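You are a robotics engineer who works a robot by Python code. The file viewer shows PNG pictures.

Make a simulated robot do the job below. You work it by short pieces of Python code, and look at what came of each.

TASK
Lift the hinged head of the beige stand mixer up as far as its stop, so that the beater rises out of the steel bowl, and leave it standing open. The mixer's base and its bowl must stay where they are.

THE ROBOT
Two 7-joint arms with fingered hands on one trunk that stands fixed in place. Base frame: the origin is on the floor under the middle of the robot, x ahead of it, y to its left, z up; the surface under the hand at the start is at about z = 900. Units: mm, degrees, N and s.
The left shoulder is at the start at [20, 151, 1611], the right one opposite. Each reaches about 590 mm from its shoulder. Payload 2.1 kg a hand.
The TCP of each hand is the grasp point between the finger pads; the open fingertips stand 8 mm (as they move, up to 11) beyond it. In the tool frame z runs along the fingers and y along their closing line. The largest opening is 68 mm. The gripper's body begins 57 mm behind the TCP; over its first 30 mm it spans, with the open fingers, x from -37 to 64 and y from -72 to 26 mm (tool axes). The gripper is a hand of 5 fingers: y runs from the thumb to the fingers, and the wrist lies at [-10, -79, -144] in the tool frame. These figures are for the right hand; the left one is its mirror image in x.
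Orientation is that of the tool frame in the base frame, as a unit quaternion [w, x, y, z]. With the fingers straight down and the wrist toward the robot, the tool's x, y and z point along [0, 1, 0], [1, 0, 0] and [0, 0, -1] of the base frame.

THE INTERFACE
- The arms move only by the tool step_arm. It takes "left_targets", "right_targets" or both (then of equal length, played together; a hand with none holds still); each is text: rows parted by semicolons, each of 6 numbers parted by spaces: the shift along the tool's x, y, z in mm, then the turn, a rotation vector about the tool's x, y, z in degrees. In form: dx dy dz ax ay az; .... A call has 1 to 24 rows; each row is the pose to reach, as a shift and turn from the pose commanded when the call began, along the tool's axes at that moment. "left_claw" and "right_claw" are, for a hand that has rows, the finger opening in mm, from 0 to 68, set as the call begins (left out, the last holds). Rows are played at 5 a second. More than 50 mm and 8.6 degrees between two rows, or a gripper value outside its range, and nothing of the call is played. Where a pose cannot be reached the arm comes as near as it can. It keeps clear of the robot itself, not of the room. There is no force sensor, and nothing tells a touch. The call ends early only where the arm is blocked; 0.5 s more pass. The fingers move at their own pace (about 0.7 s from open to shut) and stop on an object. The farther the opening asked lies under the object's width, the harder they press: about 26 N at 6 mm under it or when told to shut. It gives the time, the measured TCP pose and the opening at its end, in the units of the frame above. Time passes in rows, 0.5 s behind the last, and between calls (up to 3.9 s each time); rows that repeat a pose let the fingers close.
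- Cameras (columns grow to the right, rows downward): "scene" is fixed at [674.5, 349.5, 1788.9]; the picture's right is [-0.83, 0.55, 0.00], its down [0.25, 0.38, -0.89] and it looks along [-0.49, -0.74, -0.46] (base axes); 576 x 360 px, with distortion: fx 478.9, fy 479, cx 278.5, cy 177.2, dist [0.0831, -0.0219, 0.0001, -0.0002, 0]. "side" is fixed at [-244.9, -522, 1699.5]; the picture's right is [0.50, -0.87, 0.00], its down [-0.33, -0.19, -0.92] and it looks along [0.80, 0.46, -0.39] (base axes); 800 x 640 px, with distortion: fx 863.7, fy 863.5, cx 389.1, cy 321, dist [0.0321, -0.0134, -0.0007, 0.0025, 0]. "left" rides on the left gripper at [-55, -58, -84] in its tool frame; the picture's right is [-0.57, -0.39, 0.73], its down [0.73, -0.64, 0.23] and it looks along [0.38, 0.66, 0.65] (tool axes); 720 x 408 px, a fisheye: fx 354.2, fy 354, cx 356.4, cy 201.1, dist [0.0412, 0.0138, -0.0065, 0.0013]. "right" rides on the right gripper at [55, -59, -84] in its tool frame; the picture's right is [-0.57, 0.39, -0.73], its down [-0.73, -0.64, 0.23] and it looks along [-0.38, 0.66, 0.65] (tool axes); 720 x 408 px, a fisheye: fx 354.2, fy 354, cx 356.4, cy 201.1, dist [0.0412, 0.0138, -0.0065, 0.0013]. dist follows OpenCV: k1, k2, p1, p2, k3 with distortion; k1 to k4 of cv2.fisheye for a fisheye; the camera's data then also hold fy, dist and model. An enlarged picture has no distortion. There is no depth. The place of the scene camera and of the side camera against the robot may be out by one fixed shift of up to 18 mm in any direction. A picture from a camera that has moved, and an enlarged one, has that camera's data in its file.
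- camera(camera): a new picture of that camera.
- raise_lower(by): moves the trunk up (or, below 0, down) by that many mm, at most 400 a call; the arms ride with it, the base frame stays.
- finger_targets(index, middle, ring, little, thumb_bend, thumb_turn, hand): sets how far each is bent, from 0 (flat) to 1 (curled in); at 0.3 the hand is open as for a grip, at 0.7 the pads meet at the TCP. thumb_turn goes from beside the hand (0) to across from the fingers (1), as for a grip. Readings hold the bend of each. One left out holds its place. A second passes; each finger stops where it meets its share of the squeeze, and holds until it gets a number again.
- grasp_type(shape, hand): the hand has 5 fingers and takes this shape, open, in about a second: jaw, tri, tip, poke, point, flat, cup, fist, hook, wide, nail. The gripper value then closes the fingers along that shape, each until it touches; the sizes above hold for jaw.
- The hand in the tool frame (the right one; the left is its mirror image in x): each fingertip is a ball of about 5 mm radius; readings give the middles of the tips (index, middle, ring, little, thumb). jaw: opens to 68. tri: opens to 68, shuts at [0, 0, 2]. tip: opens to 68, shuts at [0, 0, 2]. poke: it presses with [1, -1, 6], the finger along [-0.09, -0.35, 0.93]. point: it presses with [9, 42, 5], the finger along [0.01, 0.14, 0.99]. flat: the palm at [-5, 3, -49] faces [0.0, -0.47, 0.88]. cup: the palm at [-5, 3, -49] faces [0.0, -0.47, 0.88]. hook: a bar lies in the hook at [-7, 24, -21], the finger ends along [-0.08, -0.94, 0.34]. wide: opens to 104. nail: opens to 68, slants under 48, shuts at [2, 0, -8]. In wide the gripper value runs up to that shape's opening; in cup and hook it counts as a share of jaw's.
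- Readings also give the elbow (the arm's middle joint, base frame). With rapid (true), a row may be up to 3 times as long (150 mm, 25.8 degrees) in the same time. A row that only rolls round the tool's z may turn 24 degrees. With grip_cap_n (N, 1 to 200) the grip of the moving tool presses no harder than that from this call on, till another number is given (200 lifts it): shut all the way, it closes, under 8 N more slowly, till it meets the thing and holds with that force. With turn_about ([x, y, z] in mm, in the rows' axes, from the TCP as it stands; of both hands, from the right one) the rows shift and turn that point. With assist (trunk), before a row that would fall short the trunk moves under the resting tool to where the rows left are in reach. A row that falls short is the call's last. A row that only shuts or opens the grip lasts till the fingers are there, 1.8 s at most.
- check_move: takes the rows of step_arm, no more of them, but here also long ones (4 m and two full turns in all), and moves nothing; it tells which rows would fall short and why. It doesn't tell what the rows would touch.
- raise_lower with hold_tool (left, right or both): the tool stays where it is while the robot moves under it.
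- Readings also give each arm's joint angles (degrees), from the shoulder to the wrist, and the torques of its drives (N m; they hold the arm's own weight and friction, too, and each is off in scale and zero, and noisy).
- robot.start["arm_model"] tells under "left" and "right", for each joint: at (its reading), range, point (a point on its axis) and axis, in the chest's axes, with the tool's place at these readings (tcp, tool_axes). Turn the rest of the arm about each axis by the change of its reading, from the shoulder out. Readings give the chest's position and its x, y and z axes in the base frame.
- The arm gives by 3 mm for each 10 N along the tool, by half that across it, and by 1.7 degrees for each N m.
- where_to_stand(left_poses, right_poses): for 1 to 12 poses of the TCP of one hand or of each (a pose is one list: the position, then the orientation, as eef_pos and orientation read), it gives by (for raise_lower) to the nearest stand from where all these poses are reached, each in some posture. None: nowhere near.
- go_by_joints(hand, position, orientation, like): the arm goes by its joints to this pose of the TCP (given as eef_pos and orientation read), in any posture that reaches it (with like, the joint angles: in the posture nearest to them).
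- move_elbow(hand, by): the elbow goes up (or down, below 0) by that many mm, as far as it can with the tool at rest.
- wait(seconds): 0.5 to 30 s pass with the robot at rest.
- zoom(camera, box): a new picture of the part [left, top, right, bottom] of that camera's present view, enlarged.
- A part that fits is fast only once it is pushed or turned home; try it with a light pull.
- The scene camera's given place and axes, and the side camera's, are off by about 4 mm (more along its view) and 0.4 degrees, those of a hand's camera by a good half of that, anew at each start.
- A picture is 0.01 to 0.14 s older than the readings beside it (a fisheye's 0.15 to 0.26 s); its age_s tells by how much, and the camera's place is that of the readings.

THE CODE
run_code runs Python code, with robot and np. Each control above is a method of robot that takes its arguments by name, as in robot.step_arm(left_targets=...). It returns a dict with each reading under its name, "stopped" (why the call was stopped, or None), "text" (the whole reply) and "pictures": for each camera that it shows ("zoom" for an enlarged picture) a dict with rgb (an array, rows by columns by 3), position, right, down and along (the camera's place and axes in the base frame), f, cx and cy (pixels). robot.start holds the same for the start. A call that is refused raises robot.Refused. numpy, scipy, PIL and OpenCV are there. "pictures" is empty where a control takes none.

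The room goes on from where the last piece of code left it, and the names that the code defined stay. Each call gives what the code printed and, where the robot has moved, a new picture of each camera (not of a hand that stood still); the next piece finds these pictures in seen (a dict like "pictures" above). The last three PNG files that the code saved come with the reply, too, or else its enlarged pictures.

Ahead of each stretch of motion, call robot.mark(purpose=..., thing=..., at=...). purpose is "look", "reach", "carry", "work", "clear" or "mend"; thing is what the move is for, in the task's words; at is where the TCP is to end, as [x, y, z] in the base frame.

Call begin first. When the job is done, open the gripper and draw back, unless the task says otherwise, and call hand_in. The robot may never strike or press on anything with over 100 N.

Request:
begin()

```text
The code runs in /workdir/runs/start0.
clock: 0.0
left_eef_pos: [368.9, -35.7, 1515.4]
left_orientation: [-0.001, 0.707, 0.708, 0.0]
left_width: 67.6
left_shape: jaw
left_bend: [0.3, 0.3, 0.3, 0.3, 0.3, 0.97]
left_fingertips: [[-3.3, 38.2, 1.9], [7.0, 39.0, 2.9], [17.6, 39.2, 0.1], [27.7, 37.0, -12.3], [0.4, -38.8, 1.1]]
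left_joint angles: [102.9, 12.8, -92.8, 95.8, -114.4, 84.6, -95.2]
left_joint torques: [4.41, 0.36, 2.93, -0.33, -0.22, -0.04, -0.01]
left_elbow: [232.4, 173.0, 1657.0]
right_eef_pos: [280.6, -305.0, 1547.6]
right_orientation: [-0.001, 0.708, 0.706, 0.0]
right_width: 67.9
right_shape: jaw
right_bend: [0.3, 0.3, 0.3, 0.3, 0.3, 0.97]
right_fingertips: [[4.1, 37.6, 1.6], [-6.9, 39.3, 3.1], [-18.2, 38.6, 0.3], [-27.8, 37.0, -12.2], [0.2, -38.9, 1.1]]
right_joint angles: [15.0, 68.3, 25.1, 120.6, 73.2, -101.2, 20.2]
right_joint torques: [2.18, 3.92, 2.1, 0.32, -0.02, 0.21, -0.01]
right_elbow: [60.4, -358.3, 1552.0]
trunk travel left (down, up): [-850.0, 54.0]
chest position: [5.5, -3.9, 1610.9]
chest axes: [[1.0, 0.0, -0.0036], [0.0, 1.0, 0.0019], [0.0036, -0.0019, 1.0]]
at 0 s; pictures: scene, right, left, side
```

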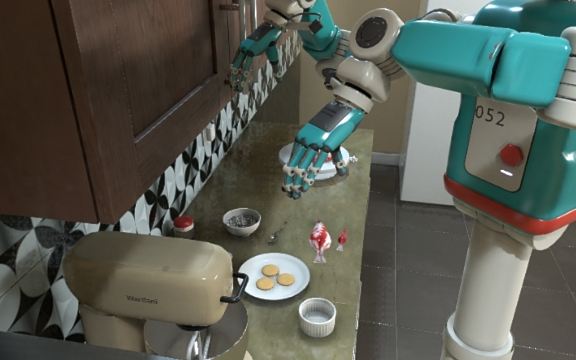

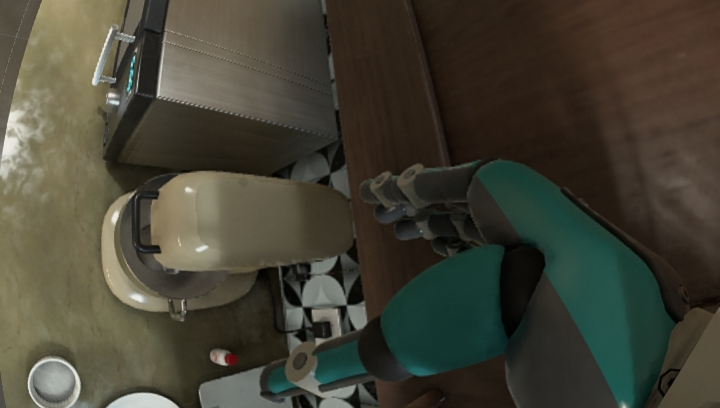

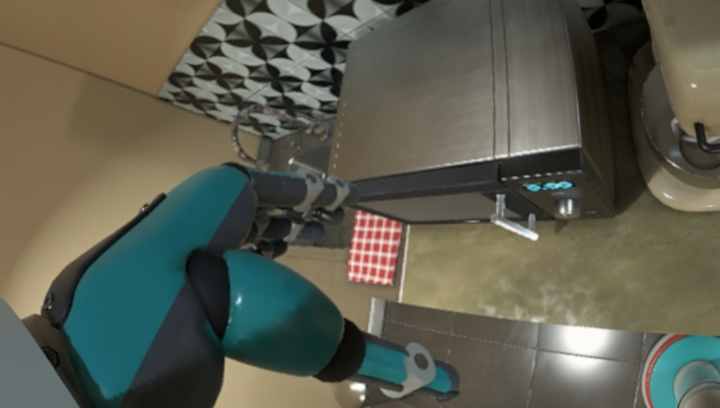

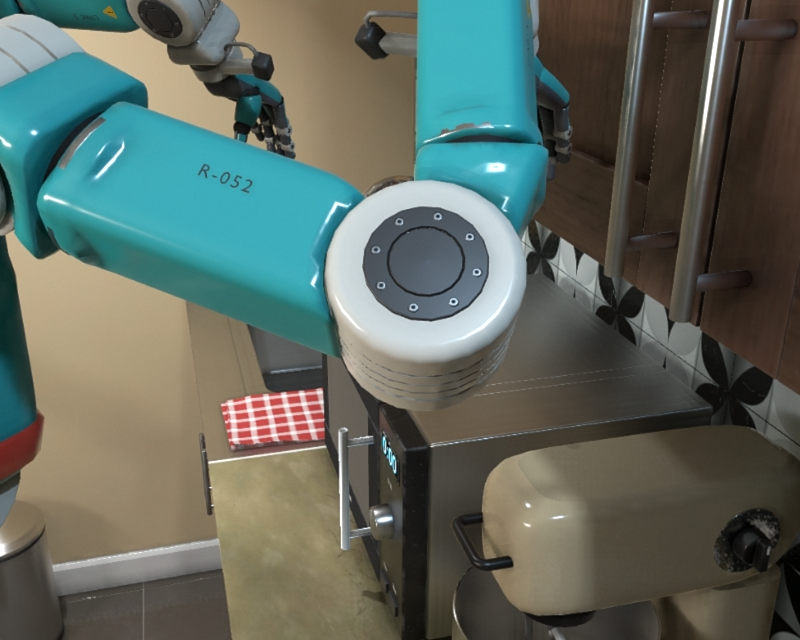

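```python
import numpy as np, cv2
from PIL import Image
S=robot.start
print(S.keys())
for k,v in S['pictures'].items():
    print(k,{a:(b if a!='rgb' else b.shape) for a,b in v.items()})
print(S['arm_model'])
z1=robot.zoom(camera='scene',box=[40,200,280,360])['pictures']['zoom']
z2=robot.zoom(camera='side',box=[420,380,800,640])['pictures']['zoom']
z3=robot.zoom(camera='right',box=[80,140,380,340])['pictures']['zoom']
for n,z in (('z1',z1),('z2',z2),('z3',z3)):
    Image.fromarray(z['rgb']).save(n+'.png')
    print(n,{a:(b if a!='rgb' else b.shape) for a,b in z.items()})
```

```text
dict_keys(['stopped', 'text', 'clock', 'left_eef_pos', 'left_orientation', 'left_width', 'left_shape', 'left_bend', 'left_fingertips', 'left_joint angles', 'left_joint torques', 'left_elbow', 'right_eef_pos', 'right_orientation', 'right_width', 'right_shape', 'right_bend', 'right_fingertips', 'right_joint angles', 'right_joint torques', 'right_elbow', 'trunk travel left (down, up)', 'chest position', 'chest axes', 'pictures', 'arm_model'])
scene {'position': array([ 674.5,  349.5, 1788.9]), 'right': array([-0.8343,  0.5513,  0.    ]), 'down': array([ 0.2533,  0.3833, -0.8882]), 'along': array([-0.4897, -0.7411, -0.4594]), 'f': 478.9, 'cx': 278.5, 'cy': 177.2, 'fy': 479.0, 'dist': array([ 0.0831, -0.0219,  0.0001, -0.0002,  0.    ]), 'model': 'radial', 'age_s': 0.075, 'rgb': (360, 576, 3)}
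right {'position': array([ 224.1, -249.7, 1632. ]), 'right': array([ 0.3868, -0.5668,  0.7273]), 'down': array([-0.6418, -0.7319, -0.2291]), 'along': array([ 0.6622, -0.3783, -0.6469]), 'f': 354.2, 'cx': 356.4, 'cy': 201.1, 'fy': 354.0, 'dist': array([ 0.0412,  0.0138, -0.0065,  0.0013]), 'model': 'fisheye', 'age_s': 0.22, 'rgb': (408, 720, 3)}
left {'position': array([ 309.2,  -89.2, 1600.1]), 'right': array([-0.3879, -0.5652, -0.7281]), 'down': array([-0.6404,  0.7334, -0.2281]), 'along': array([ 0.6629,  0.3777, -0.6464]), 'f': 354.2, 'cx': 356.4, 'cy': 201.1, 'fy': 354.0, 'dist': array([ 0.0412,  0.0138, -0.0065,  0.0013]), 'model': 'fisheye', 'age_s': 0.241, 'rgb': (408, 720, 3)}
side {'position': array([-244.9, -522. , 1699.5]), 'right': array([ 0.4995, -0.8663,  0.    ]), 'down': array([-0.3348, -0.193 , -0.9223]), 'along': array([ 0.799 ,  0.4607, -0.3864]), 'f': 863.7, 'cx': 389.1, 'cy': 321.0, 'fy': 863.5, 'dist': array([ 0.0321, -0.0134, -0.0007,  0.0025,  0.    ]), 'model': 'radial', 'age_s': 0.039, 'rgb': (640, 800, 3)}
{'left': {'at': [102.94, 12.76, -92.81, 95.77, -114.43, 84.55, -95.19], 'range': [[-66.0, 170.0], [-23.0, 147.0], [-147.0, 147.0], [2.0, 144.0], [-164.0, 164.0], [-115.0, 115.0], [-172.0, 172.0]], 'point': [[14.4, 94.8, 0.1], [14.4, 154.0, 0.0], [76.7, 168.5, 14.5], [227.6, 177.6, 48.4], [260.5, 116.7, 52.8], [278.2, -19.2, 50.4], [311.6, -19.3, 6.7]], 'axis': [[0.0, -1.0, 0.0019], [-0.2274, 0.0019, 0.9738], [-0.9498, -0.2212, -0.2213], [0.2165, 0.0459, -0.9752], [-0.1293, 0.9914, 0.018], [0.7915, 0.0923, 0.6041], [-0.6069, 0.0023, 0.7948]], 'slides': [False, False, False, False, False, False, False], 'tcp': [358.3, -29.5, -92.9], 'tool_axes': [[0.0, 1.0, -0.0029], [1.0, 0.0, 0.0064], [0.0064, -0.0029, -1.0]]}, 'right': {'at': [14.98, 68.33,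 25.08, 120.61, 73.18, -101.22, 20.19], 'range': [[-66.0, 170.0], [-23.0, 147.0], [-147.0, 147.0], [2.0, 144.0], [-164.0, 164.0], [-115.0, 115.0], [-172.0, 172.0]], 'point': [[14.4, -88.6, 0.4], [14.4, -147.7, 0.5], [20.8, -208.7, -22.7], [55.1, -354.8, -61.2], [106.8, -355.2, -15.0], [191.0, -308.6, 82.6], [224.4, -308.7, 38.9]], 'axis': [[0.0, -1.0, 0.0019], [-0.9651, -0.0005, -0.2619], [0.0967, -0.93, -0.3545], [-0.6295, -0.3331, 0.702], [0.6143, 0.3399, 0.7121], [0.2733, -0.9382, 0.2121], [0.6066, -0.0031, -0.795]], 'slides': [False, False, False, False, False, False, False], 'tcp': [271.1, -299.2, -60.8], 'tool_axes': [[0.0012, 1.0, -0.0029], [1.0, -0.0012, 0.006], [0.006, -0.0029, -1.0]]}}
z1 {'position': array([ 674.5,  349.5, 1788.9]), 'right': array([-0.8343,  0.5513,  0.    ]), 'down': array([ 0.2533,  0.3833, -0.8882]), 'along': array([-0.4897, -0.7411, -0.4594]), 'f': 1083.8, 'cx': 550.9, 'cy': -50.7, 'age_s': 0.075, 'rgb': (358, 576, 3)}
z2 {'position': array([-244.9, -522. , 1699.5]), 'right': array([ 0.4995, -0.8663,  0.    ]), 'down': array([-0.3348, -0.193 , -0.9223]), 'along': array([ 0.799 ,  0.4607, -0.3864]), 'f': 1836.2, 'cx': -64.9, 'cy': -55.1, 'age_s': 0.039, 'rgb': (640, 800, 3)}
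z3 {'position': array([ 224.1, -249.7, 1632. ]), 'right': array([ 0.3868, -0.5668,  0.7273]), 'down': array([-0.6418, -0.7319, -0.2291]), 'along': array([ 0.6622, -0.3783, -0.6469]), 'f': 669.5, 'cx': 673.2, 'cy': 261.6, 'age_s': 0.22, 'rgb': (720, 720, 3)}
at 0 s; pictures: z1.png, z2.png, z3.png
```

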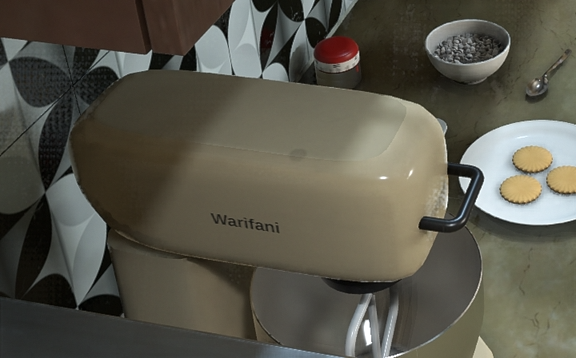

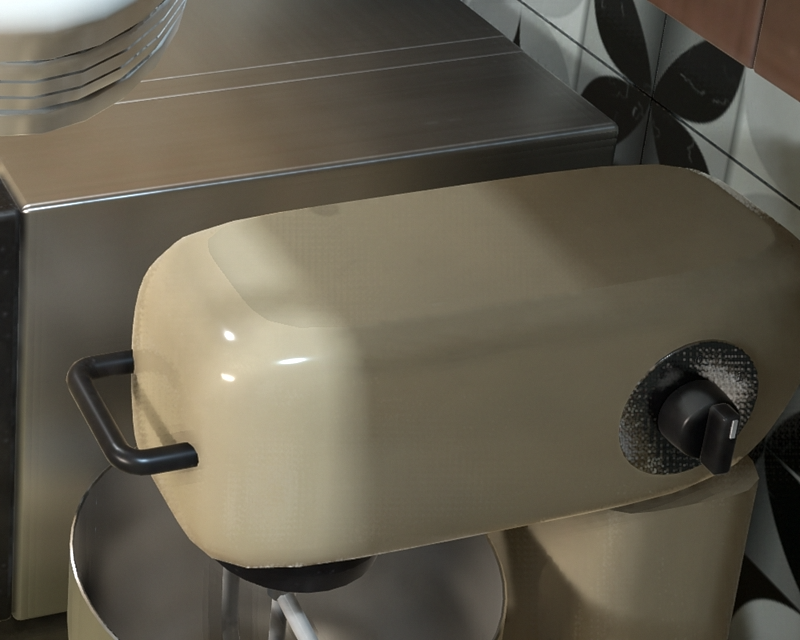

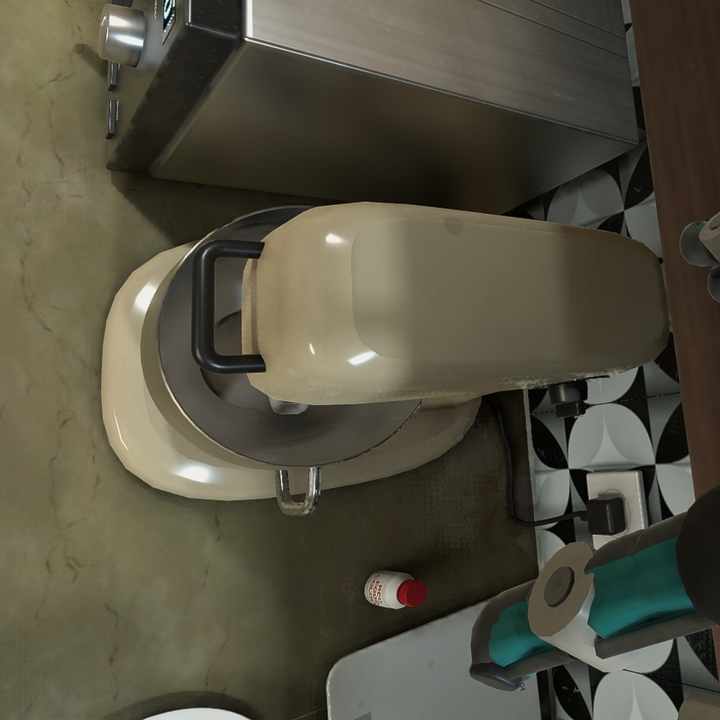

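```python
za=robot.zoom(camera='scene',box=[200,255,270,325])['pictures']['zoom']
zb=robot.zoom(camera='side',box=[430,480,560,600])['pictures']['zoom']
zc=robot.zoom(camera='right',box=[105,170,195,270])['pictures']['zoom']
for n,z in (('za',za),('zb',zb),('zc',zc)):
    Image.fromarray(z['rgb']).save(n+'.png')
    print(n,{a:(b if a!='rgb' else b.shape) for a,b in z.items()})
```

```text
za {'position': array([ 674.5,  349.5, 1788.9]), 'right': array([-0.8343,  0.5513,  0.    ]), 'down': array([ 0.2533,  0.3833, -0.8882]), 'along': array([-0.4897, -0.7411, -0.4594]), 'f': 2480.6, 'cx': 512.1, 'cy': -401.2, 'age_s': 0.075, 'rgb': (358, 576, 3)}
zb {'position': array([-244.9, -522. , 1699.5]), 'right': array([ 0.4995, -0.8663,  0.    ]), 'down': array([-0.3348, -0.193 , -0.9223]), 'along': array([ 0.799 ,  0.4607, -0.3864]), 'f': 4616.4, 'cx': -163.5, 'cy': -847.6, 'age_s': 0.039, 'rgb': (640, 800, 3)}
zc {'position': array([ 224.1, -249.7, 1632. ]), 'right': array([ 0.3868, -0.5668,  0.7273]), 'down': array([-0.6418, -0.7319, -0.2291]), 'along': array([ 0.6622, -0.3783, -0.6469]), 'f': 2011.9, 'cx': 1697.0, 'cy': 230.9, 'age_s': 0.22, 'rgb': (720, 720, 3)}
at 0 s; pictures: za.png, zb.png, zc.png
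```

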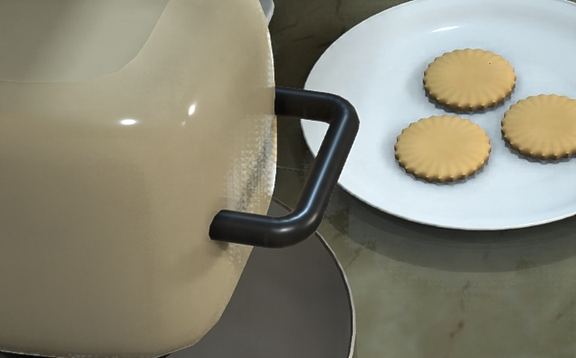

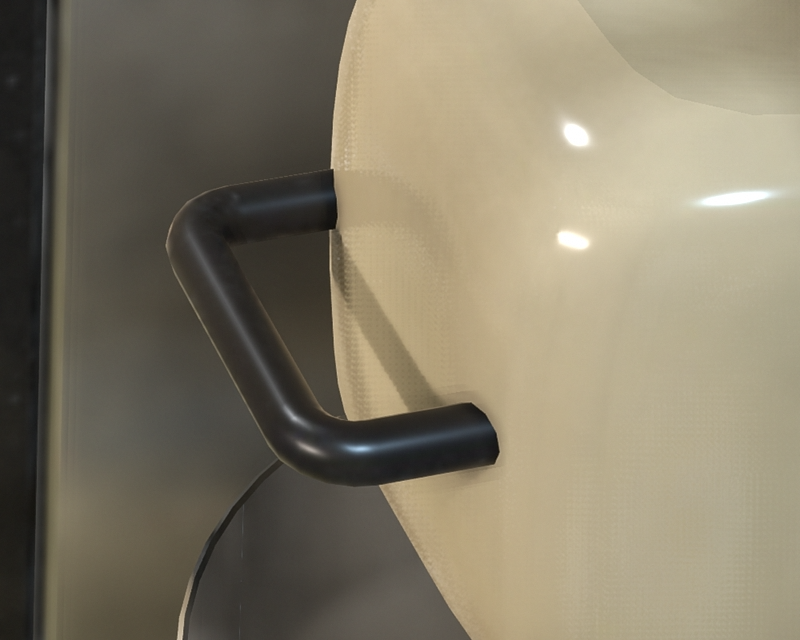

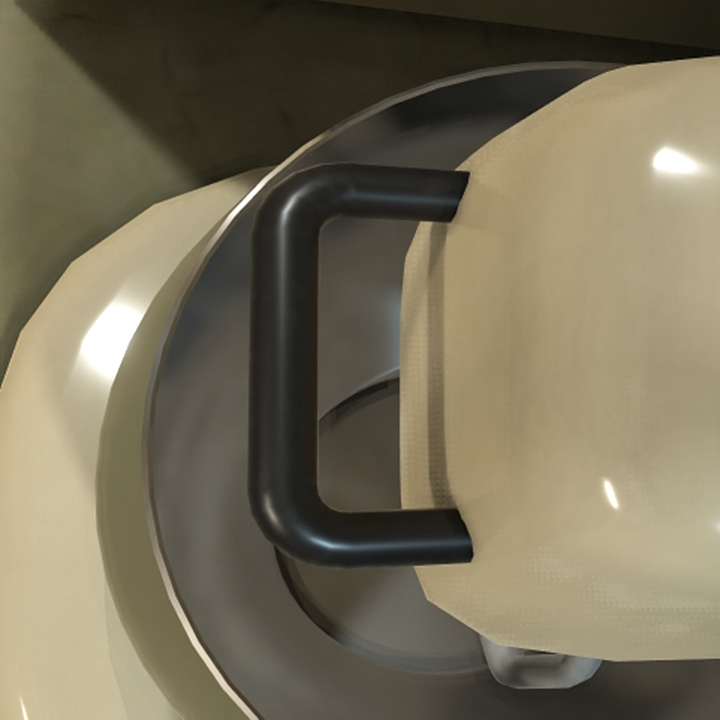

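```python
from scipy.spatial.transform import Rotation as R
def ray(p,u,v):
    if 'dist' in p and p.get('model') in('radial','fisheye'):
        K=np.array([[p['f'],0,p['cx']],[0,p['fy'],p['cy']],[0,0,1.]])
        pt=np.array([[[u,v]]],float)
        if p['model']=='fisheye':
            x,y=cv2.fisheye.undistortPoints(pt,K,np.array(p['dist'],float))[0,0]
        else:
            x,y=cv2.undistortPoints(pt,K,np.array(p['dist'],float))[0,0]
    else:
        x=(u-p['cx'])/p['f'];y=(v-p['cy'])/p['f']
    d=p['right']*x+p['down']*y+p['along']
    return np.array(p['position'],float),d/np.linalg.norm(d)
def proj(p,X):
    X=np.atleast_2d(np.array(X,float))-p['position']
    c=np.stack([X@p['right'],X@p['down'],X@p['along']],1)
    if 'dist' in p and p.get('model') in('radial','fisheye'):
        K=np.array([[p['f'],0,p['cx']],[0,p['fy'],p['cy']],[0,0,1.]])
        if p['model']=='fisheye':
            r=np.hypot(c[:,0],c[:,1]);th=np.arctan2(r,c[:,2]);k=p['dist']
            td=th*(1+k[0]*th**2+k[1]*th**4+k[2]*th**6+k[3]*th**8)
            return np.stack([p['f']*td*c[:,0]/r+p['cx'],p['fy']*td*c[:,1]/r+p['cy']],1)
        return cv2.projectPoints(c[None],np.zeros(3),np.zeros(3),K,np.array(p['dist'],float))[0][:,0]
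    return np.stack([p['f']*c[:,0]/c[:,2]+p['cx'],p['f']*c[:,1]/c[:,2]+p['cy']],1)
def tri(*obs):
    A=np.zeros((3,3));b=np.zeros(3);rs=[]
    for p,u,v in obs:
        o,d=ray(p,u,v);M=np.eye(3)-np.outer(d,d);A+=M;b+=M@o;rs.append((o,M))
    X=np.linalg.solve(A,b)
    return X.round(1),[round(float(np.linalg.norm(M@(X-o))),1) for o,M in rs]
def onz(p,u,v,z):
    o,d=ray(p,u,v);return (o+d*(z-o[2])/d[2]).round(1)
def onax(p,u,v,ax,val):
    o,d=ray(p,u,v);return (o+d*(val-o[ax])/d[ax]).round(1)
# handle corners (intersection of centre lines)
print('left corner',tri((za,297,234),(zb,184,215),(zc,286,188)))
print('right corner',tri((za,351,108),(zb,314,461),(zc,283,540)))
print('left root',tri((za,216,225),(zc,462,196)))
print('right root',tri((zb,485,433),(zc,466,535)))
print('pairs')
for a in [((za,297,234),(zb,184,215)),((za,297,234),(zc,286,188)),((zb,184,215),(zc,286,188)),((za,351,108),(zb,314,461)),((za,351,108),(zc,283,540)),((zb,314,461),(zc,283,540))]: print(tri(*a))
print('spot on top',tri((z1,298,154),(z2,325,209),(z3,454,227)))
print('dial', tri((z2,720,440),(z3,571,409)))
```

```text
left corner (array([ 375.1, -235.7, 1208.4]), [1.4, 2.1, 2.4])
right corner (array([ 327.6, -282.3, 1208.5]), [0.2, 0.2, 0.2])
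left root (array([ 395.5, -256.9, 1204.7]), [0.5, 0.5])
right root (array([ 347.8, -303.5, 1208.8]), [0.5, 0.5])
pairs
(array([ 377. , -234.2, 1208.9]), [0.4, 0.4])
(array([ 374.5, -237.2, 1205.1]), [0.6, 0.6])
(array([ 371. , -237.2, 1214. ]), [0.1, 0.1])
(array([ 327.7, -282.1, 1208.5]), [0.2, 0.2])
(array([ 327.6, -282.4, 1208.3]), [0.2, 0.2])
(array([ 327.5, -282.4, 1208.8]), [0.1, 0.1])
spot on top (array([ 466.6, -315.2, 1265.9]), [1.8, 2.3, 3.4])
dial (array([ 469.6, -490.8, 1205.5]), [2.2, 2.2])
at 0 s; pictures: none, as the robot has not moved
```

```python
zd=robot.zoom(camera='scene',box=[50,250,190,360])['pictures']['zoom']
ze=robot.zoom(camera='side',box=[640,480,800,640])['pictures']['zoom']
zf=robot.zoom(camera='right',box=[230,150,430,350])['pictures']['zoom']
for n,z in (('zd',zd),('ze',ze),('zf',zf)):
    Image.fromarray(z['rgb']).save(n+'.png')
    print(n,{a:(b if a!='rgb' else b.shape) for a,b in z.items()})
```

```text
zd {'position': array([ 674.5,  349.5, 1788.9]), 'right': array([-0.8343,  0.5513,  0.    ]), 'down': array([ 0.2533,  0.3833, -0.8882]), 'along': array([-0.4897, -0.7411, -0.4594]), 'f': 1578.0, 'cx': 801.1, 'cy': -235.5, 'age_s': 0.075, 'rgb': (358, 576, 3)}
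ze {'position': array([-244.9, -522. , 1699.5]), 'right': array([ 0.4995, -0.8663,  0.    ]), 'down': array([-0.3348, -0.193 , -0.9223]), 'along': array([ 0.799 ,  0.4607, -0.3864]), 'f': 3471.8, 'cx': -842.8, 'cy': -633.9, 'age_s': 0.039, 'rgb': (640, 800, 3)}
zf {'position': array([ 224.1, -249.7, 1632. ]), 'right': array([ 0.3868, -0.5668,  0.7273]), 'down': array([-0.6418, -0.7319, -0.2291]), 'along': array([ 0.6622, -0.3783, -0.6469]), 'f': 1172.9, 'cx': 459.5, 'cy': 177.8, 'age_s': 0.22, 'rgb': (720, 720, 3)}
at 0 s; pictures: zd.png, ze.png, zf.png
```

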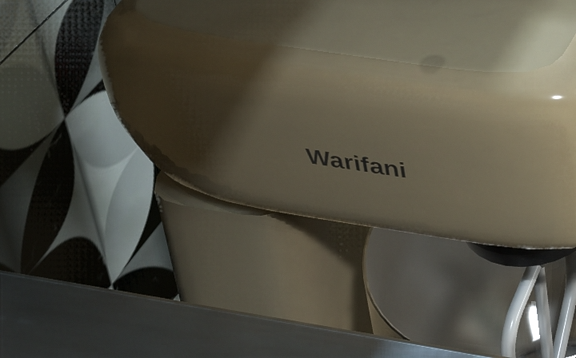

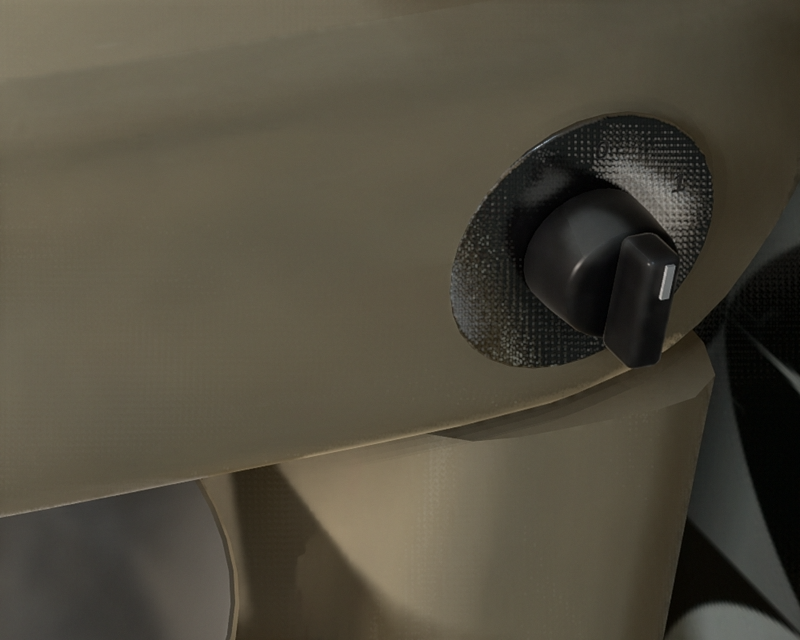

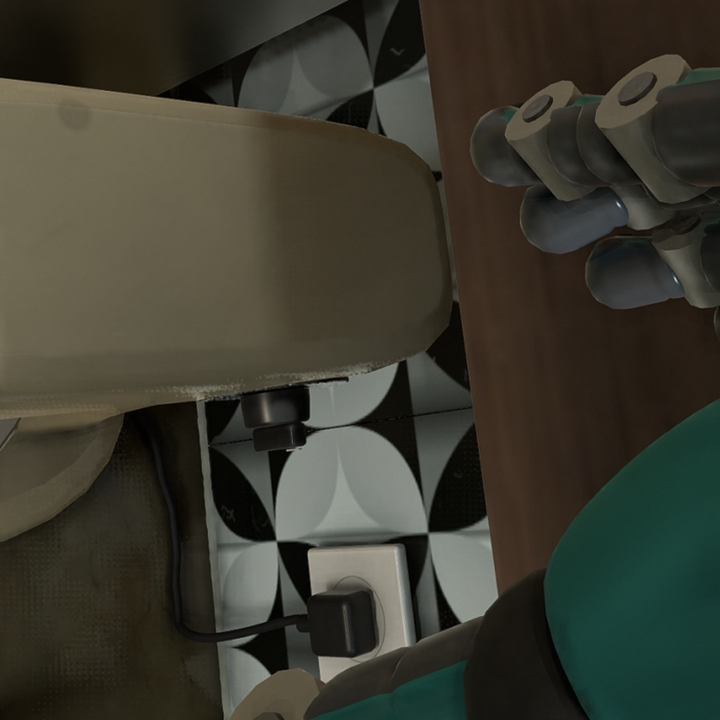

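```python
zg=robot.zoom(camera='scene',box=[0,0,320,260])['pictures']['zoom']
zh=robot.zoom(camera='side',box=[500,0,800,440])['pictures']['zoom']
zi=robot.zoom(camera='left',box=[520,0,720,230])['pictures']['zoom']
for n,z in (('zg',zg),('zh',zh),('zi',zi)):
    Image.fromarray(z['rgb']).save(n+'.png')
    print(n,{a:(b if a!='rgb' else b.shape) for a,b in z.items()})
```

```text
zg {'position': array([ 674.5,  349.5, 1788.9]), 'right': array([-0.8343,  0.5513,  0.    ]), 'down': array([ 0.2533,  0.3833, -0.8882]), 'along': array([-0.4897, -0.7411, -0.4594]), 'f': 665.9, 'cx': 405.0, 'cy': 243.5, 'age_s': 0.075, 'rgb': (358, 576, 3)}
zh {'position': array([-244.9, -522. , 1699.5]), 'right': array([ 0.4995, -0.8663,  0.    ]), 'down': array([-0.3348, -0.193 , -0.9223]), 'along': array([ 0.799 ,  0.4607, -0.3864]), 'f': 1262.0, 'cx': 202.8, 'cy': 466.2, 'age_s': 0.039, 'rgb': (640, 800, 3)}
zi {'position': array([ 309.2,  -89.2, 1600.1]), 'right': array([-0.3879, -0.5652, -0.7281]), 'down': array([-0.6404,  0.7334, -0.2281]), 'along': array([ 0.6629,  0.3777, -0.6464]), 'f': 577.8, 'cx': -285.4, 'cy': 603.7, 'age_s': 0.241, 'rgb': (720, 720, 3)}
at 0 s; pictures: zg.png, zh.png, zi.png
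```

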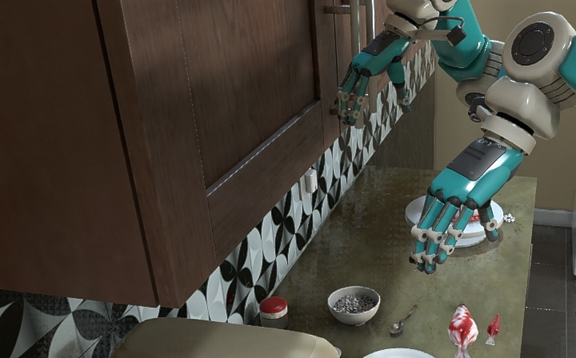

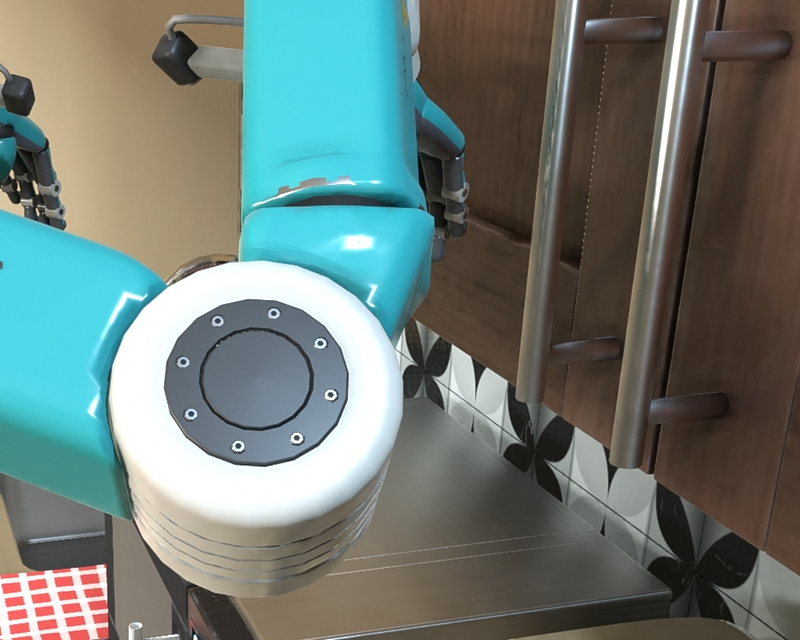

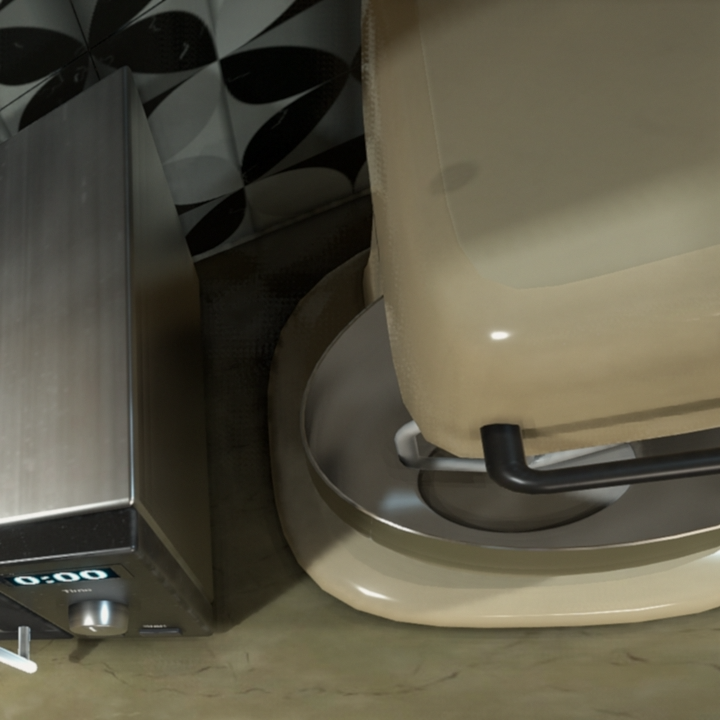

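```python
def plane(p,a,b):
    o,d1=ray(p,*a);_,d2=ray(p,*b);n=np.cross(d1,d2);n/=np.linalg.norm(n);return n,n@o
P=[plane(zg,(178,307),(340,141)),plane(zh,(412,318),(800,573)),plane(zf,(419,0),(497,595))]
for i,j in((0,1),(0,2),(1,2)):
    d=np.cross(P[i][0],P[j][0]);d/=np.linalg.norm(d)
    X=np.linalg.solve(np.array([P[i][0],P[j][0],[.707,.707,0]]),[P[i][1],P[j][1],65])
    print(i,j,d.round(3),X.round(1))
for n,_ in P:
    h=np.cross(n,[0,0,1]);h/=np.linalg.norm(h);print(h.round(3),np.degrees(np.arctan2(h[1],h[0])))
print('left corner w/ left cam',tri((za,297,234),(zb,184,215),(zc,286,188),(zi,508,482)))
print('left root',tri((za,216,225),(zc,462,196),(zi,500,427)))
print('spot',tri((zd,432,64),(z2,325,209),(zf,74,113),(zi,455,177)))
# head top edges for direction
for nm,p,a,b in (('scene top-left edge',z1,(190,140),(370,157)),('side far top',z2,(300,209),(600,167)),('right cam',z3,(400,204),(600,230)),('side bottom',z2,(380,553),(620,507)),('scene bottom',z1,(200,258),(370,281))):
    n,_=plane(p,a,b);h=np.cross(n,[0,0,1]);h/=np.linalg.norm(h);print(nm,np.degrees(np.arctan2(h[1],h[0])))
```

```text
0 1 [-0.752 -0.657  0.046] [ 393.3 -301.4 1499.8]
0 2 [-0.818 -0.548  0.177] [ 440.8 -348.8 1429.6]
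1 2 [0.698 0.716 0.007] [ 364.4 -272.5 1527.4]
[ 0.723  0.691 -0.   ] 43.689013526830585
[ 0.706  0.708 -0.   ] 45.08989568113378
[ 0.704  0.71  -0.   ] 45.24804245748672
left corner w/ left cam (array([ 375.7, -233. , 1206.7]), [2.3, 3.1, 4.4, 7.3])
left root (array([ 395.3, -253. , 1203.1]), [4.3, 3.7, 7.6])
spot (array([ 467.4, -312. , 1262.8]), [4.4, 5.0, 2.6, 9.4])
scene top-left edge -41.80478652701216
side far top 134.38088892573893
right cam 135.0160306445506
side bottom 134.58877394380315
scene bottom -43.665332271041216
at 0 s; pictures: none, as the robot has not moved
```

```python
s2=np.sqrt(.5)
M=np.array([[s2,s2,0],[-s2,s2,0],[0,0,1]])  # columns: u (to wall), v (left), z
def W(u,v,z): return M@np.array([u,v,z],float)
def U(X): return (M.T@np.array(X,float)).round(1)
def line2(p,a):
    o,d=ray(p,*a);o=M.T@o;d=M.T@d;return o,d
def cs(obs):
    A=np.zeros((2,2));b=np.zeros(2);L=[]
    for p,a in obs:
        o,d=line2(p,a);o=o[[0,2]];d=d[[0,2]];d/=np.linalg.norm(d);Mm=np.eye(2)-np.outer(d,d);A+=Mm;b+=Mm@o;L.append((o,Mm,np.degrees(np.arctan2(d[1],d[0]))))
    X=np.linalg.solve(A,b);return X.round(1),[(round(np.linalg.norm(m@(X-o)),1),round(an,1)) for o,m,an in L]
print('cab',cs([(zg,(178,307)),(zg,(340,141)),(zh,(412,318)),(zh,(800,573)),(zf,(419,0)),(zf,(497,595))]))
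print('cab',cs([(zg,(178,307)),(zh,(800,573))]))
print('cab',cs([(zg,(178,307)),(zf,(497,595))]))
print('cab',cs([(zh,(800,573)),(zf,(497,595))]))
def onU(p,a,ax,val):
    o,d=line2(p,a);return (o+d*(val-o[ax])/d[ax]).round(1)
print('handle',U([375.1,-235.7,1208.4]),U([327.6,-282.3,1208.5]),U([347.8,-303.5,1208.8]))
print('spot',U([466.6,-315.2,1265.9]),'dial',U([469.6,-490.8,1205.5]))
print('cab handle bottoms')
print(U(tri((zg,366,108),(zh,530,398))[0]),tri((zg,366,108),(zh,530,398))[1])
print('wall foot', onU(zf,(203,410),2,900),onU(zf,(218,700),2,900),onU(zi,(200,257),2,900),onU(zi,(365,198),2,900))
print('base front',onU(z3,(102,370),2,915),onU(zi,(500,627),2,915), 'base right',onU(z3,(240,498),2,915),'base left',onU(zi,(268,420),2,915))
print('microwave corner',U(tri((z2,20,208),(z3,243,38),(zi,133,503))[0]),U(tri((z2,617,128),(z3,640,141),(zi,126,68))[0]))
```

```text
cab (array([ 488.3, 1499.7]), [(np.float64(6.5), np.float64(-47.2)), (np.float64(0.6), np.float64(-48.3)), (np.float64(1.7), np.float64(-34.1)), (np.float64(2.0), np.float64(-34.0)), (np.float64(4.9), np.float64(-42.2)), (np.float64(4.6), np.float64(-42.1))])
cab (array([ 506.1, 1490.1]), [(np.float64(0.0), np.float64(-47.2)), (np.float64(0.0), np.float64(-34.0))])
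cab (array([ 577.5, 1412.7]), [(np.float64(0.0), np.float64(-47.2)), (np.float64(0.0), np.float64(-42.1))])
cab (array([ 450.6, 1527.5]), [(np.float64(0.0), np.float64(-34.0)), (np.float64(0.0), np.float64(-42.1))])
handle [ 431.9   98.6 1208.4] [ 431.3   32.  1208.5] [ 460.5   31.3 1208.8]
spot [ 552.8  107.1 1265.9] dial [ 679.1  -15.  1205.5]
cab handle bottoms
[ 450.1 -117.9 1535.9] [7.6, 7.6]
wall foot [851.7  13.1 900. ] [ 844.3 -185.5  900. ] [837.4 236.9 900. ] [831.2 118.6 900. ]
base front [428.9  65.5 915. ] [420.3  81.6 915. ] base right [527.6 -53.9 915. ] base left [621.6 193.  915. ]
microwave corner [ 447.6  235.  1207.3] [ 798.1  239.1 1199.3]
at 0 s; pictures: none, as the robot has not moved
```

```python
zj=robot.zoom(camera='scene',box=[190,0,300,120])['pictures']['zoom']
zk=robot.zoom(camera='side',box=[580,180,800,400])['pictures']['zoom']
zl=robot.zoom(camera='right',box=[330,0,720,408])['pictures']['zoom']
for n,z in (('zj',zj),('zk',zk),('zl',zl)):
    Image.fromarray(z['rgb']).save(n+'.png')
    print(n,{a:(b if a!='rgb' else b.shape) for a,b in z.items()})
```

```text
zj {'position': array([ 674.5,  349.5, 1788.9]), 'right': array([-0.8343,  0.5513,  0.    ]), 'down': array([ 0.2533,  0.3833, -0.8882]), 'along': array([-0.4897, -0.7411, -0.4594]), 'f': 1450.6, 'cx': 388.9, 'cy': 530.9, 'age_s': 0.075, 'rgb': (358, 576, 3)}
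zk {'position': array([-244.9, -522. , 1699.5]), 'right': array([ 0.4995, -0.8663,  0.    ]), 'down': array([-0.3348, -0.193 , -0.9223]), 'along': array([ 0.799 ,  0.4607, -0.3864]), 'f': 2519.8, 'cx': -392.3, 'cy': 409.8, 'age_s': 0.039, 'rgb': (640, 800, 3)}
zl {'position': array([ 224.1, -249.7, 1632. ]), 'right': array([ 0.3868, -0.5668,  0.7273]), 'down': array([-0.6418, -0.7319, -0.2291]), 'along': array([ 0.6622, -0.3783, -0.6469]), 'f': 366.8, 'cx': 52.9, 'cy': 353.0, 'age_s': 0.22, 'rgb': (720, 720, 3)}
at 0 s; pictures: zj.png, zk.png, zl.png
```

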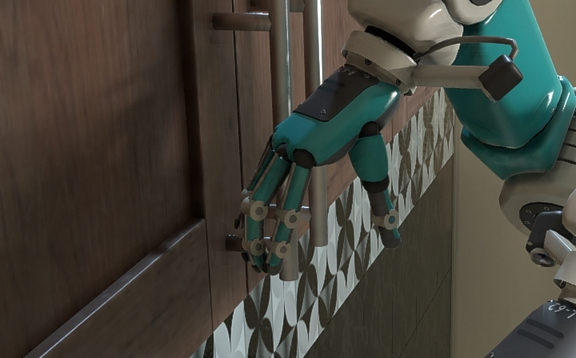

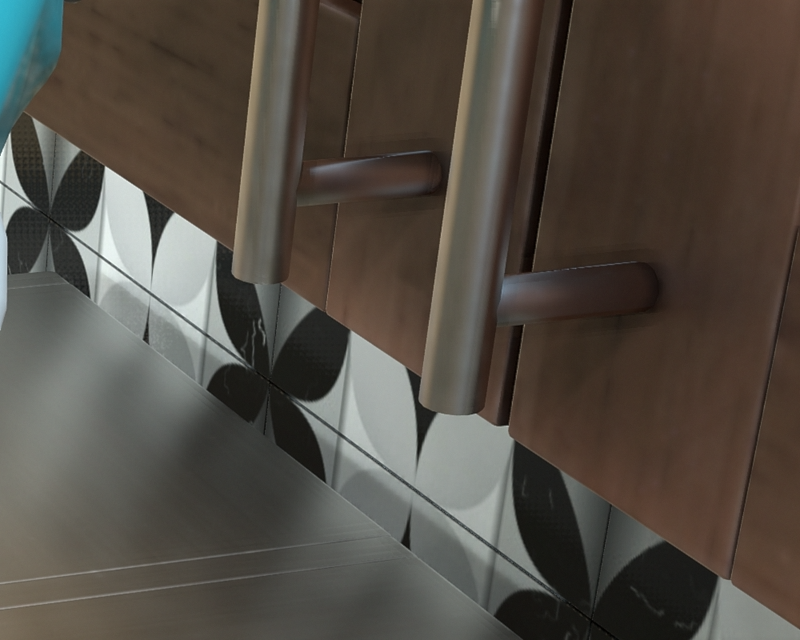

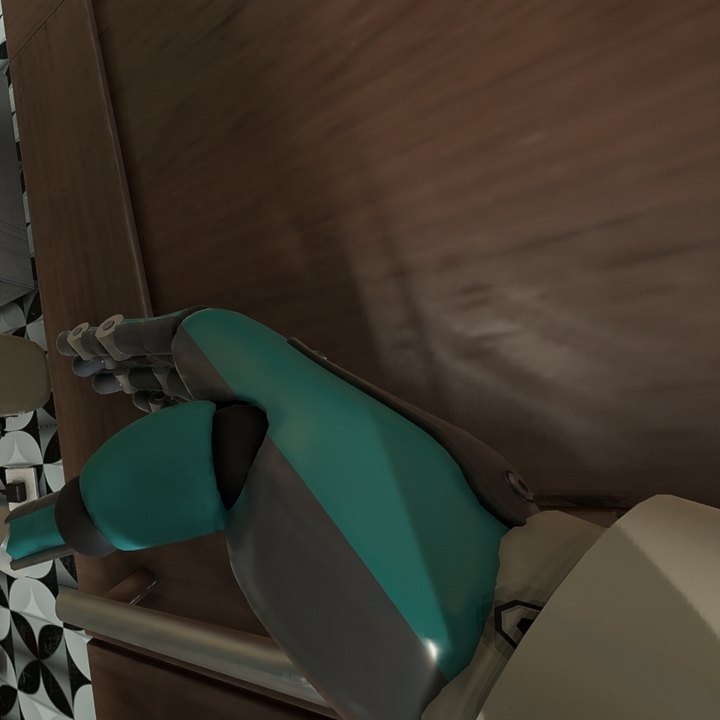

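```python
def T(*o):
    X,r=tri(*o);return U(X),r
print('handle1 bottom',T((zj,289,277),(zk,259,276),(zl,60,606)))
print('handle1 bottom',T((zj,289,277),(zk,259,276)))
print('handle2 bottom',T((zj,319,242),(zk,450,404)))
print('post root1',T((zj,228,242),(zk,432,173)),T((zj,228,242),(zk,432,173),(zl,150,579)))
print('door gap bottom',T((zk,505,428),(zl,88,645)))
print('door corner',T((zg,178,307),(zl,8,55)))
# rectified side views of mixer from side camera and scene camera
def rect(p,v0,u0=380,u1=860,z0=1050,z1_=1520,s=2):
    uu,zz=np.meshgrid(np.arange(u0,u1,1/s),np.arange(z1_,z0,-1/s))
    X=(M@np.stack([uu.ravel(),np.full(uu.size,v0),zz.ravel()])).T
    px=proj(p,X).astype(np.float32)
    im=cv2.remap(p['rgb'],px[:,0].reshape(uu.shape),px[:,1].reshape(uu.shape),cv2.INTER_LINEAR)
    im=np.ascontiguousarray(im)
    for u in range(int(np.ceil(u0/50)*50),u1,50):
        cv2.line(im,(int((u-u0)*s),0),(int((u-u0)*s),im.shape[0]),(255,255,0),1);cv2.putText(im,str(u),(int((u-u0)*s)+2,12),0,.4,(255,255,0))
    for z in range(int(np.ceil(z0/50)*50),z1_,50):
        cv2.line(im,(0,int((z1_-z)*s)),(im.shape[1],int((z1_-z)*s)),(255,255,0),1);cv2.putText(im,str(z),(2,int((z1_-z)*s)-2),0,.4,(255,255,0))
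    return im
Image.fromarray(rect(z2,15,z0=1080,z1_=1330)).save('r1.png')
Image.fromarray(rect(z1,115,z0=1080,z1_=1330)).save('r2.png')
```

```text
handle1 bottom (array([ 456.9,  -91.1, 1519. ]), [4.8, 2.9, 6.7])
handle1 bottom (array([ 458.2,  -95.7, 1521.7]), [1.0, 1.0])
handle2 bottom (array([ 457.6, -169. , 1522.3]), [1.4, 1.4])
post root1 (array([ 495.9,  -96.1, 1541.1]), [0.8, 0.8]) (array([ 495.3,  -92. , 1538.4]), [4.4, 2.6, 6.1])
door gap bottom (array([ 496.8, -128. , 1492.3]), [3.5, 3.5])
door corner (array([ 518.7,  283.6, 1470. ]), [4.4, 4.4])
at 0 s; pictures: r1.png, r2.png
```

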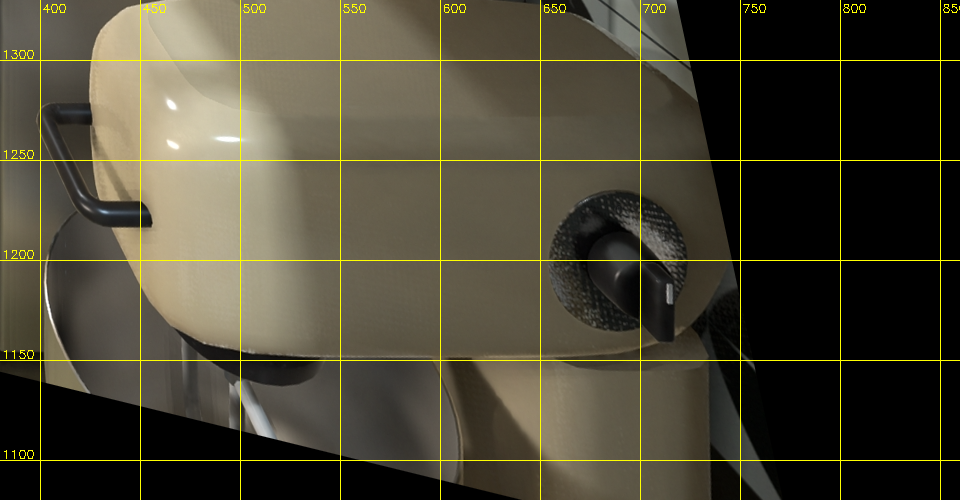

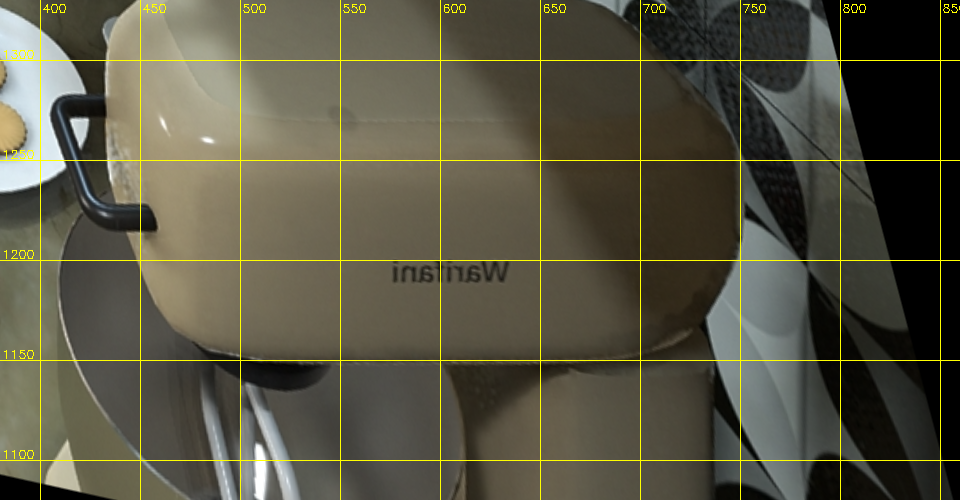

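```python
from scipy.optimize import least_squares
from scipy.spatial.transform import Slerp
def q2R(q): return R.from_quat([q[1],q[2],q[3],q[0]]).as_matrix()
def R2q(m):
    q=R.from_matrix(m).as_quat();return [float(q[3]),float(q[0]),float(q[1]),float(q[2])]
def Rp(pitch):
    a=np.radians(pitch)
    z=np.array([np.cos(a),0,-np.sin(a)]);y=np.array([np.sin(a),0,np.cos(a)]);x=np.cross(y,z)
    return M@np.stack([x,y,z],1)
def rows(p0,R0,poses):
    out=[]
    for p,Rm in poses:
        d=R0.T@(np.array(p)-p0);r=R.from_matrix(R0.T@Rm).as_rotvec(degrees=True)
        out.append(' '.join('%.2f'%x for x in list(d)+list(r)))
    return '; '.join(out)
am=S['arm_model']['right']
def FK(q):
    Rm=np.eye(3);t=np.zeros(3);pts=[]
    for i in range(7):
        ax=np.array(am['axis'][i]);ax/=np.linalg.norm(ax);pt=np.array(am['point'][i])
        pts.append(Rm@pt+t)
        Ri=R.from_rotvec(ax*np.radians(q[i]-am['at'][i])).as_matrix()
        t=Rm@(pt-Ri@pt)+t;Rm=Rm@Ri
    return Rm@np.array(am['tcp'])+t,Rm@np.array(am['tool_axes']).T,np.array(pts)
print(FK(am['at'])[:2],q2R(S['right_orientation']))
H0=np.array([431.6,1208.5]);hg=np.array([700,1165.])
def arc(th,hg=None,H=None):
    a=np.radians(th);d=H-hg
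    return hg+np.array([d[0]*np.cos(a)+d[1]*np.sin(a),-d[0]*np.sin(a)+d[1]*np.cos(a)])
for p0_,p1_ in((0,15),(-10,15),(10,15)):
    ps=[list(W(380,70,1208))+R2q(Rp(p0_))]
    for th in (0,20,40,55,65):
        h=arc(th,hg,H0);ps.append(list(W(h[0]+3,70,h[1]))+R2q(Rp(p0_+(p1_-p0_)*th/65)))
    print(p0_,robot.where_to_stand(right_poses=[[float(x) for x in p] for p in ps])['text'])
rng=np.array(am['range'])
def IK(p,Rm,q0,zc,w=0.02):
    c=np.array([5.5,-3.9,zc])
    def f(q):
        t,r,_=FK(q);return np.r_[t+c-p,3*R.from_matrix(r.T@Rm).as_rotvec(degrees=True),w*(q-q0)]
    s=least_squares(f,np.clip(q0,rng[:,0]+1,rng[:,1]-1),bounds=(rng[:,0],rng[:,1]));return s.x,np.linalg.norm(s.fun[:6]),FK(s.x)[2]+c
for zc in (1460,1410,1360,1310):
    q=np.array([20,40,0,90,0,0,0.]);print('zc',zc)
    for th in (-1,0,20,40,55,65):
        h=arc(max(th,0),hg,H0)+([-55,0] if th<0 else [3,0])
        q,e,pts=IK(W(h[0],70,h[1]),Rp(15*max(th,0)/65),q,zc);print(th,q.round(0),round(e,1),'elbow',U(pts[3]))
```

```text
(array([ 271.1, -299.2,  -60.8]), array([[ 0.0012,  1.    ,  0.006 ],
       [ 1.    , -0.0012, -0.0029],
       [-0.0029,  0.006 , -1.    ]])) [[ 0.00282985  0.999995   -0.00141242]
 [ 0.999995   -0.00282785  0.00141642]
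 [ 0.00141242 -0.00141642 -0.999998  ]]
0 by: -300.0
-10 by: -300.0
10 by: -200.0
zc 1460
-1 [ -0. -15.  17.  65.  12.  74. -32.] 0.0 elbow [ 102.5  -41.5 1247.6]
0 [ 12.  -7.  20.  50.  15.  74. -29.] 0.0 elbow [ 158.1  -32.  1252.5]
20 [  9. -13.  23.  88.  16.  38. -39.] 0.0 elbow [ 132.6  -24.7 1251.8]
40 [ 26. -13.  33.  93.  16.  14. -46.] 0.0 elbow [ 176.9   13.4 1276.3]
55 [ 43.  -6.  40.  80.  15.   6. -49.] 0.0 elbow [ 232.2   29.2 1315.2]
65 [ 55.   2.  41.  61.  15.   9. -50.] 0.0 elbow [ 273.1   22.7 1351.4]
zc 1410
-1 [ -6. -21.  16.  87.  10.  59. -35.] 0.0 elbow [  73.   -42.1 1202.1]
0 [  5. -13.  21.  76.  13.  56. -33.] 0.0 elbow [ 125.   -34.8 1198.5]
20 [ 11. -19.  26. 101.  13.  25. -41.] 0.0 elbow [ 125.1   -6.1 1208.6]
40 [ 34. -18.  37. 101.   9.   2. -46.] 0.0 elbow [ 181.3   38.9 1245.2]
55 [ 52. -10.  44.  85.   6.  -3. -49.] 0.0 elbow [ 237.4   50.7 1291.5]
65 [ 64.  -1.  47.  65.   5.   0. -50.] 0.0 elbow [ 275.7   40.8 1329.5]
zc 1360
-1 [ -9. -23.  13. 104.  12.  46. -41.] 0.0 elbow [  59.3  -42.3 1155.7]
0 [  3. -15.  19.  93.  15.  43. -40.] 0.0 elbow [ 111.5  -33.4 1149.1]
20 [ 16. -22.  27. 111.  13.  12. -47.] 0.0 elbow [ 127.5   15.  1169.1]
40 [ 43. -21.  39. 105.   5.  -8. -51.] 0.0 elbow [ 190.5   62.8 1221.8]
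55 [ 62. -12.  47.  86.   0. -10. -52.] 0.0 elbow [ 244.4   67.8 1275.2]
65 [ 74.  -3.  51.  65.  -2.  -5. -53.] 0.0 elbow [ 279.6   52.6 1315.4]
zc 1310
-1 [ -9. -23.   8. 117.  19.  34. -53.] 0.0 elbow [  58.1  -41.  1106.4]
0 [  3. -16.  17. 107.  23.  31. -51.] 0.0 elbow [ 110.7  -29.4 1100.3]
20 [  23.  -23.   26.  118.   86.    4. -125.] 0.5 elbow [ 140.9   32.2 1130.9]
40 [  40.    4.   14.  106.  130.   33. -157.] 0.0 elbow [ 250.4    4.6 1161.7]
55 [  58.   12.   14.   84.  134.   32. -157.] 0.0 elbow [ 293.9    8.4 1219.6]
65 [  72.   15.   16.   61.  127.   24. -150.] 0.0 elbow [ 312.3    7.8 1269.8]
at 0 s; pictures: scene, side
```

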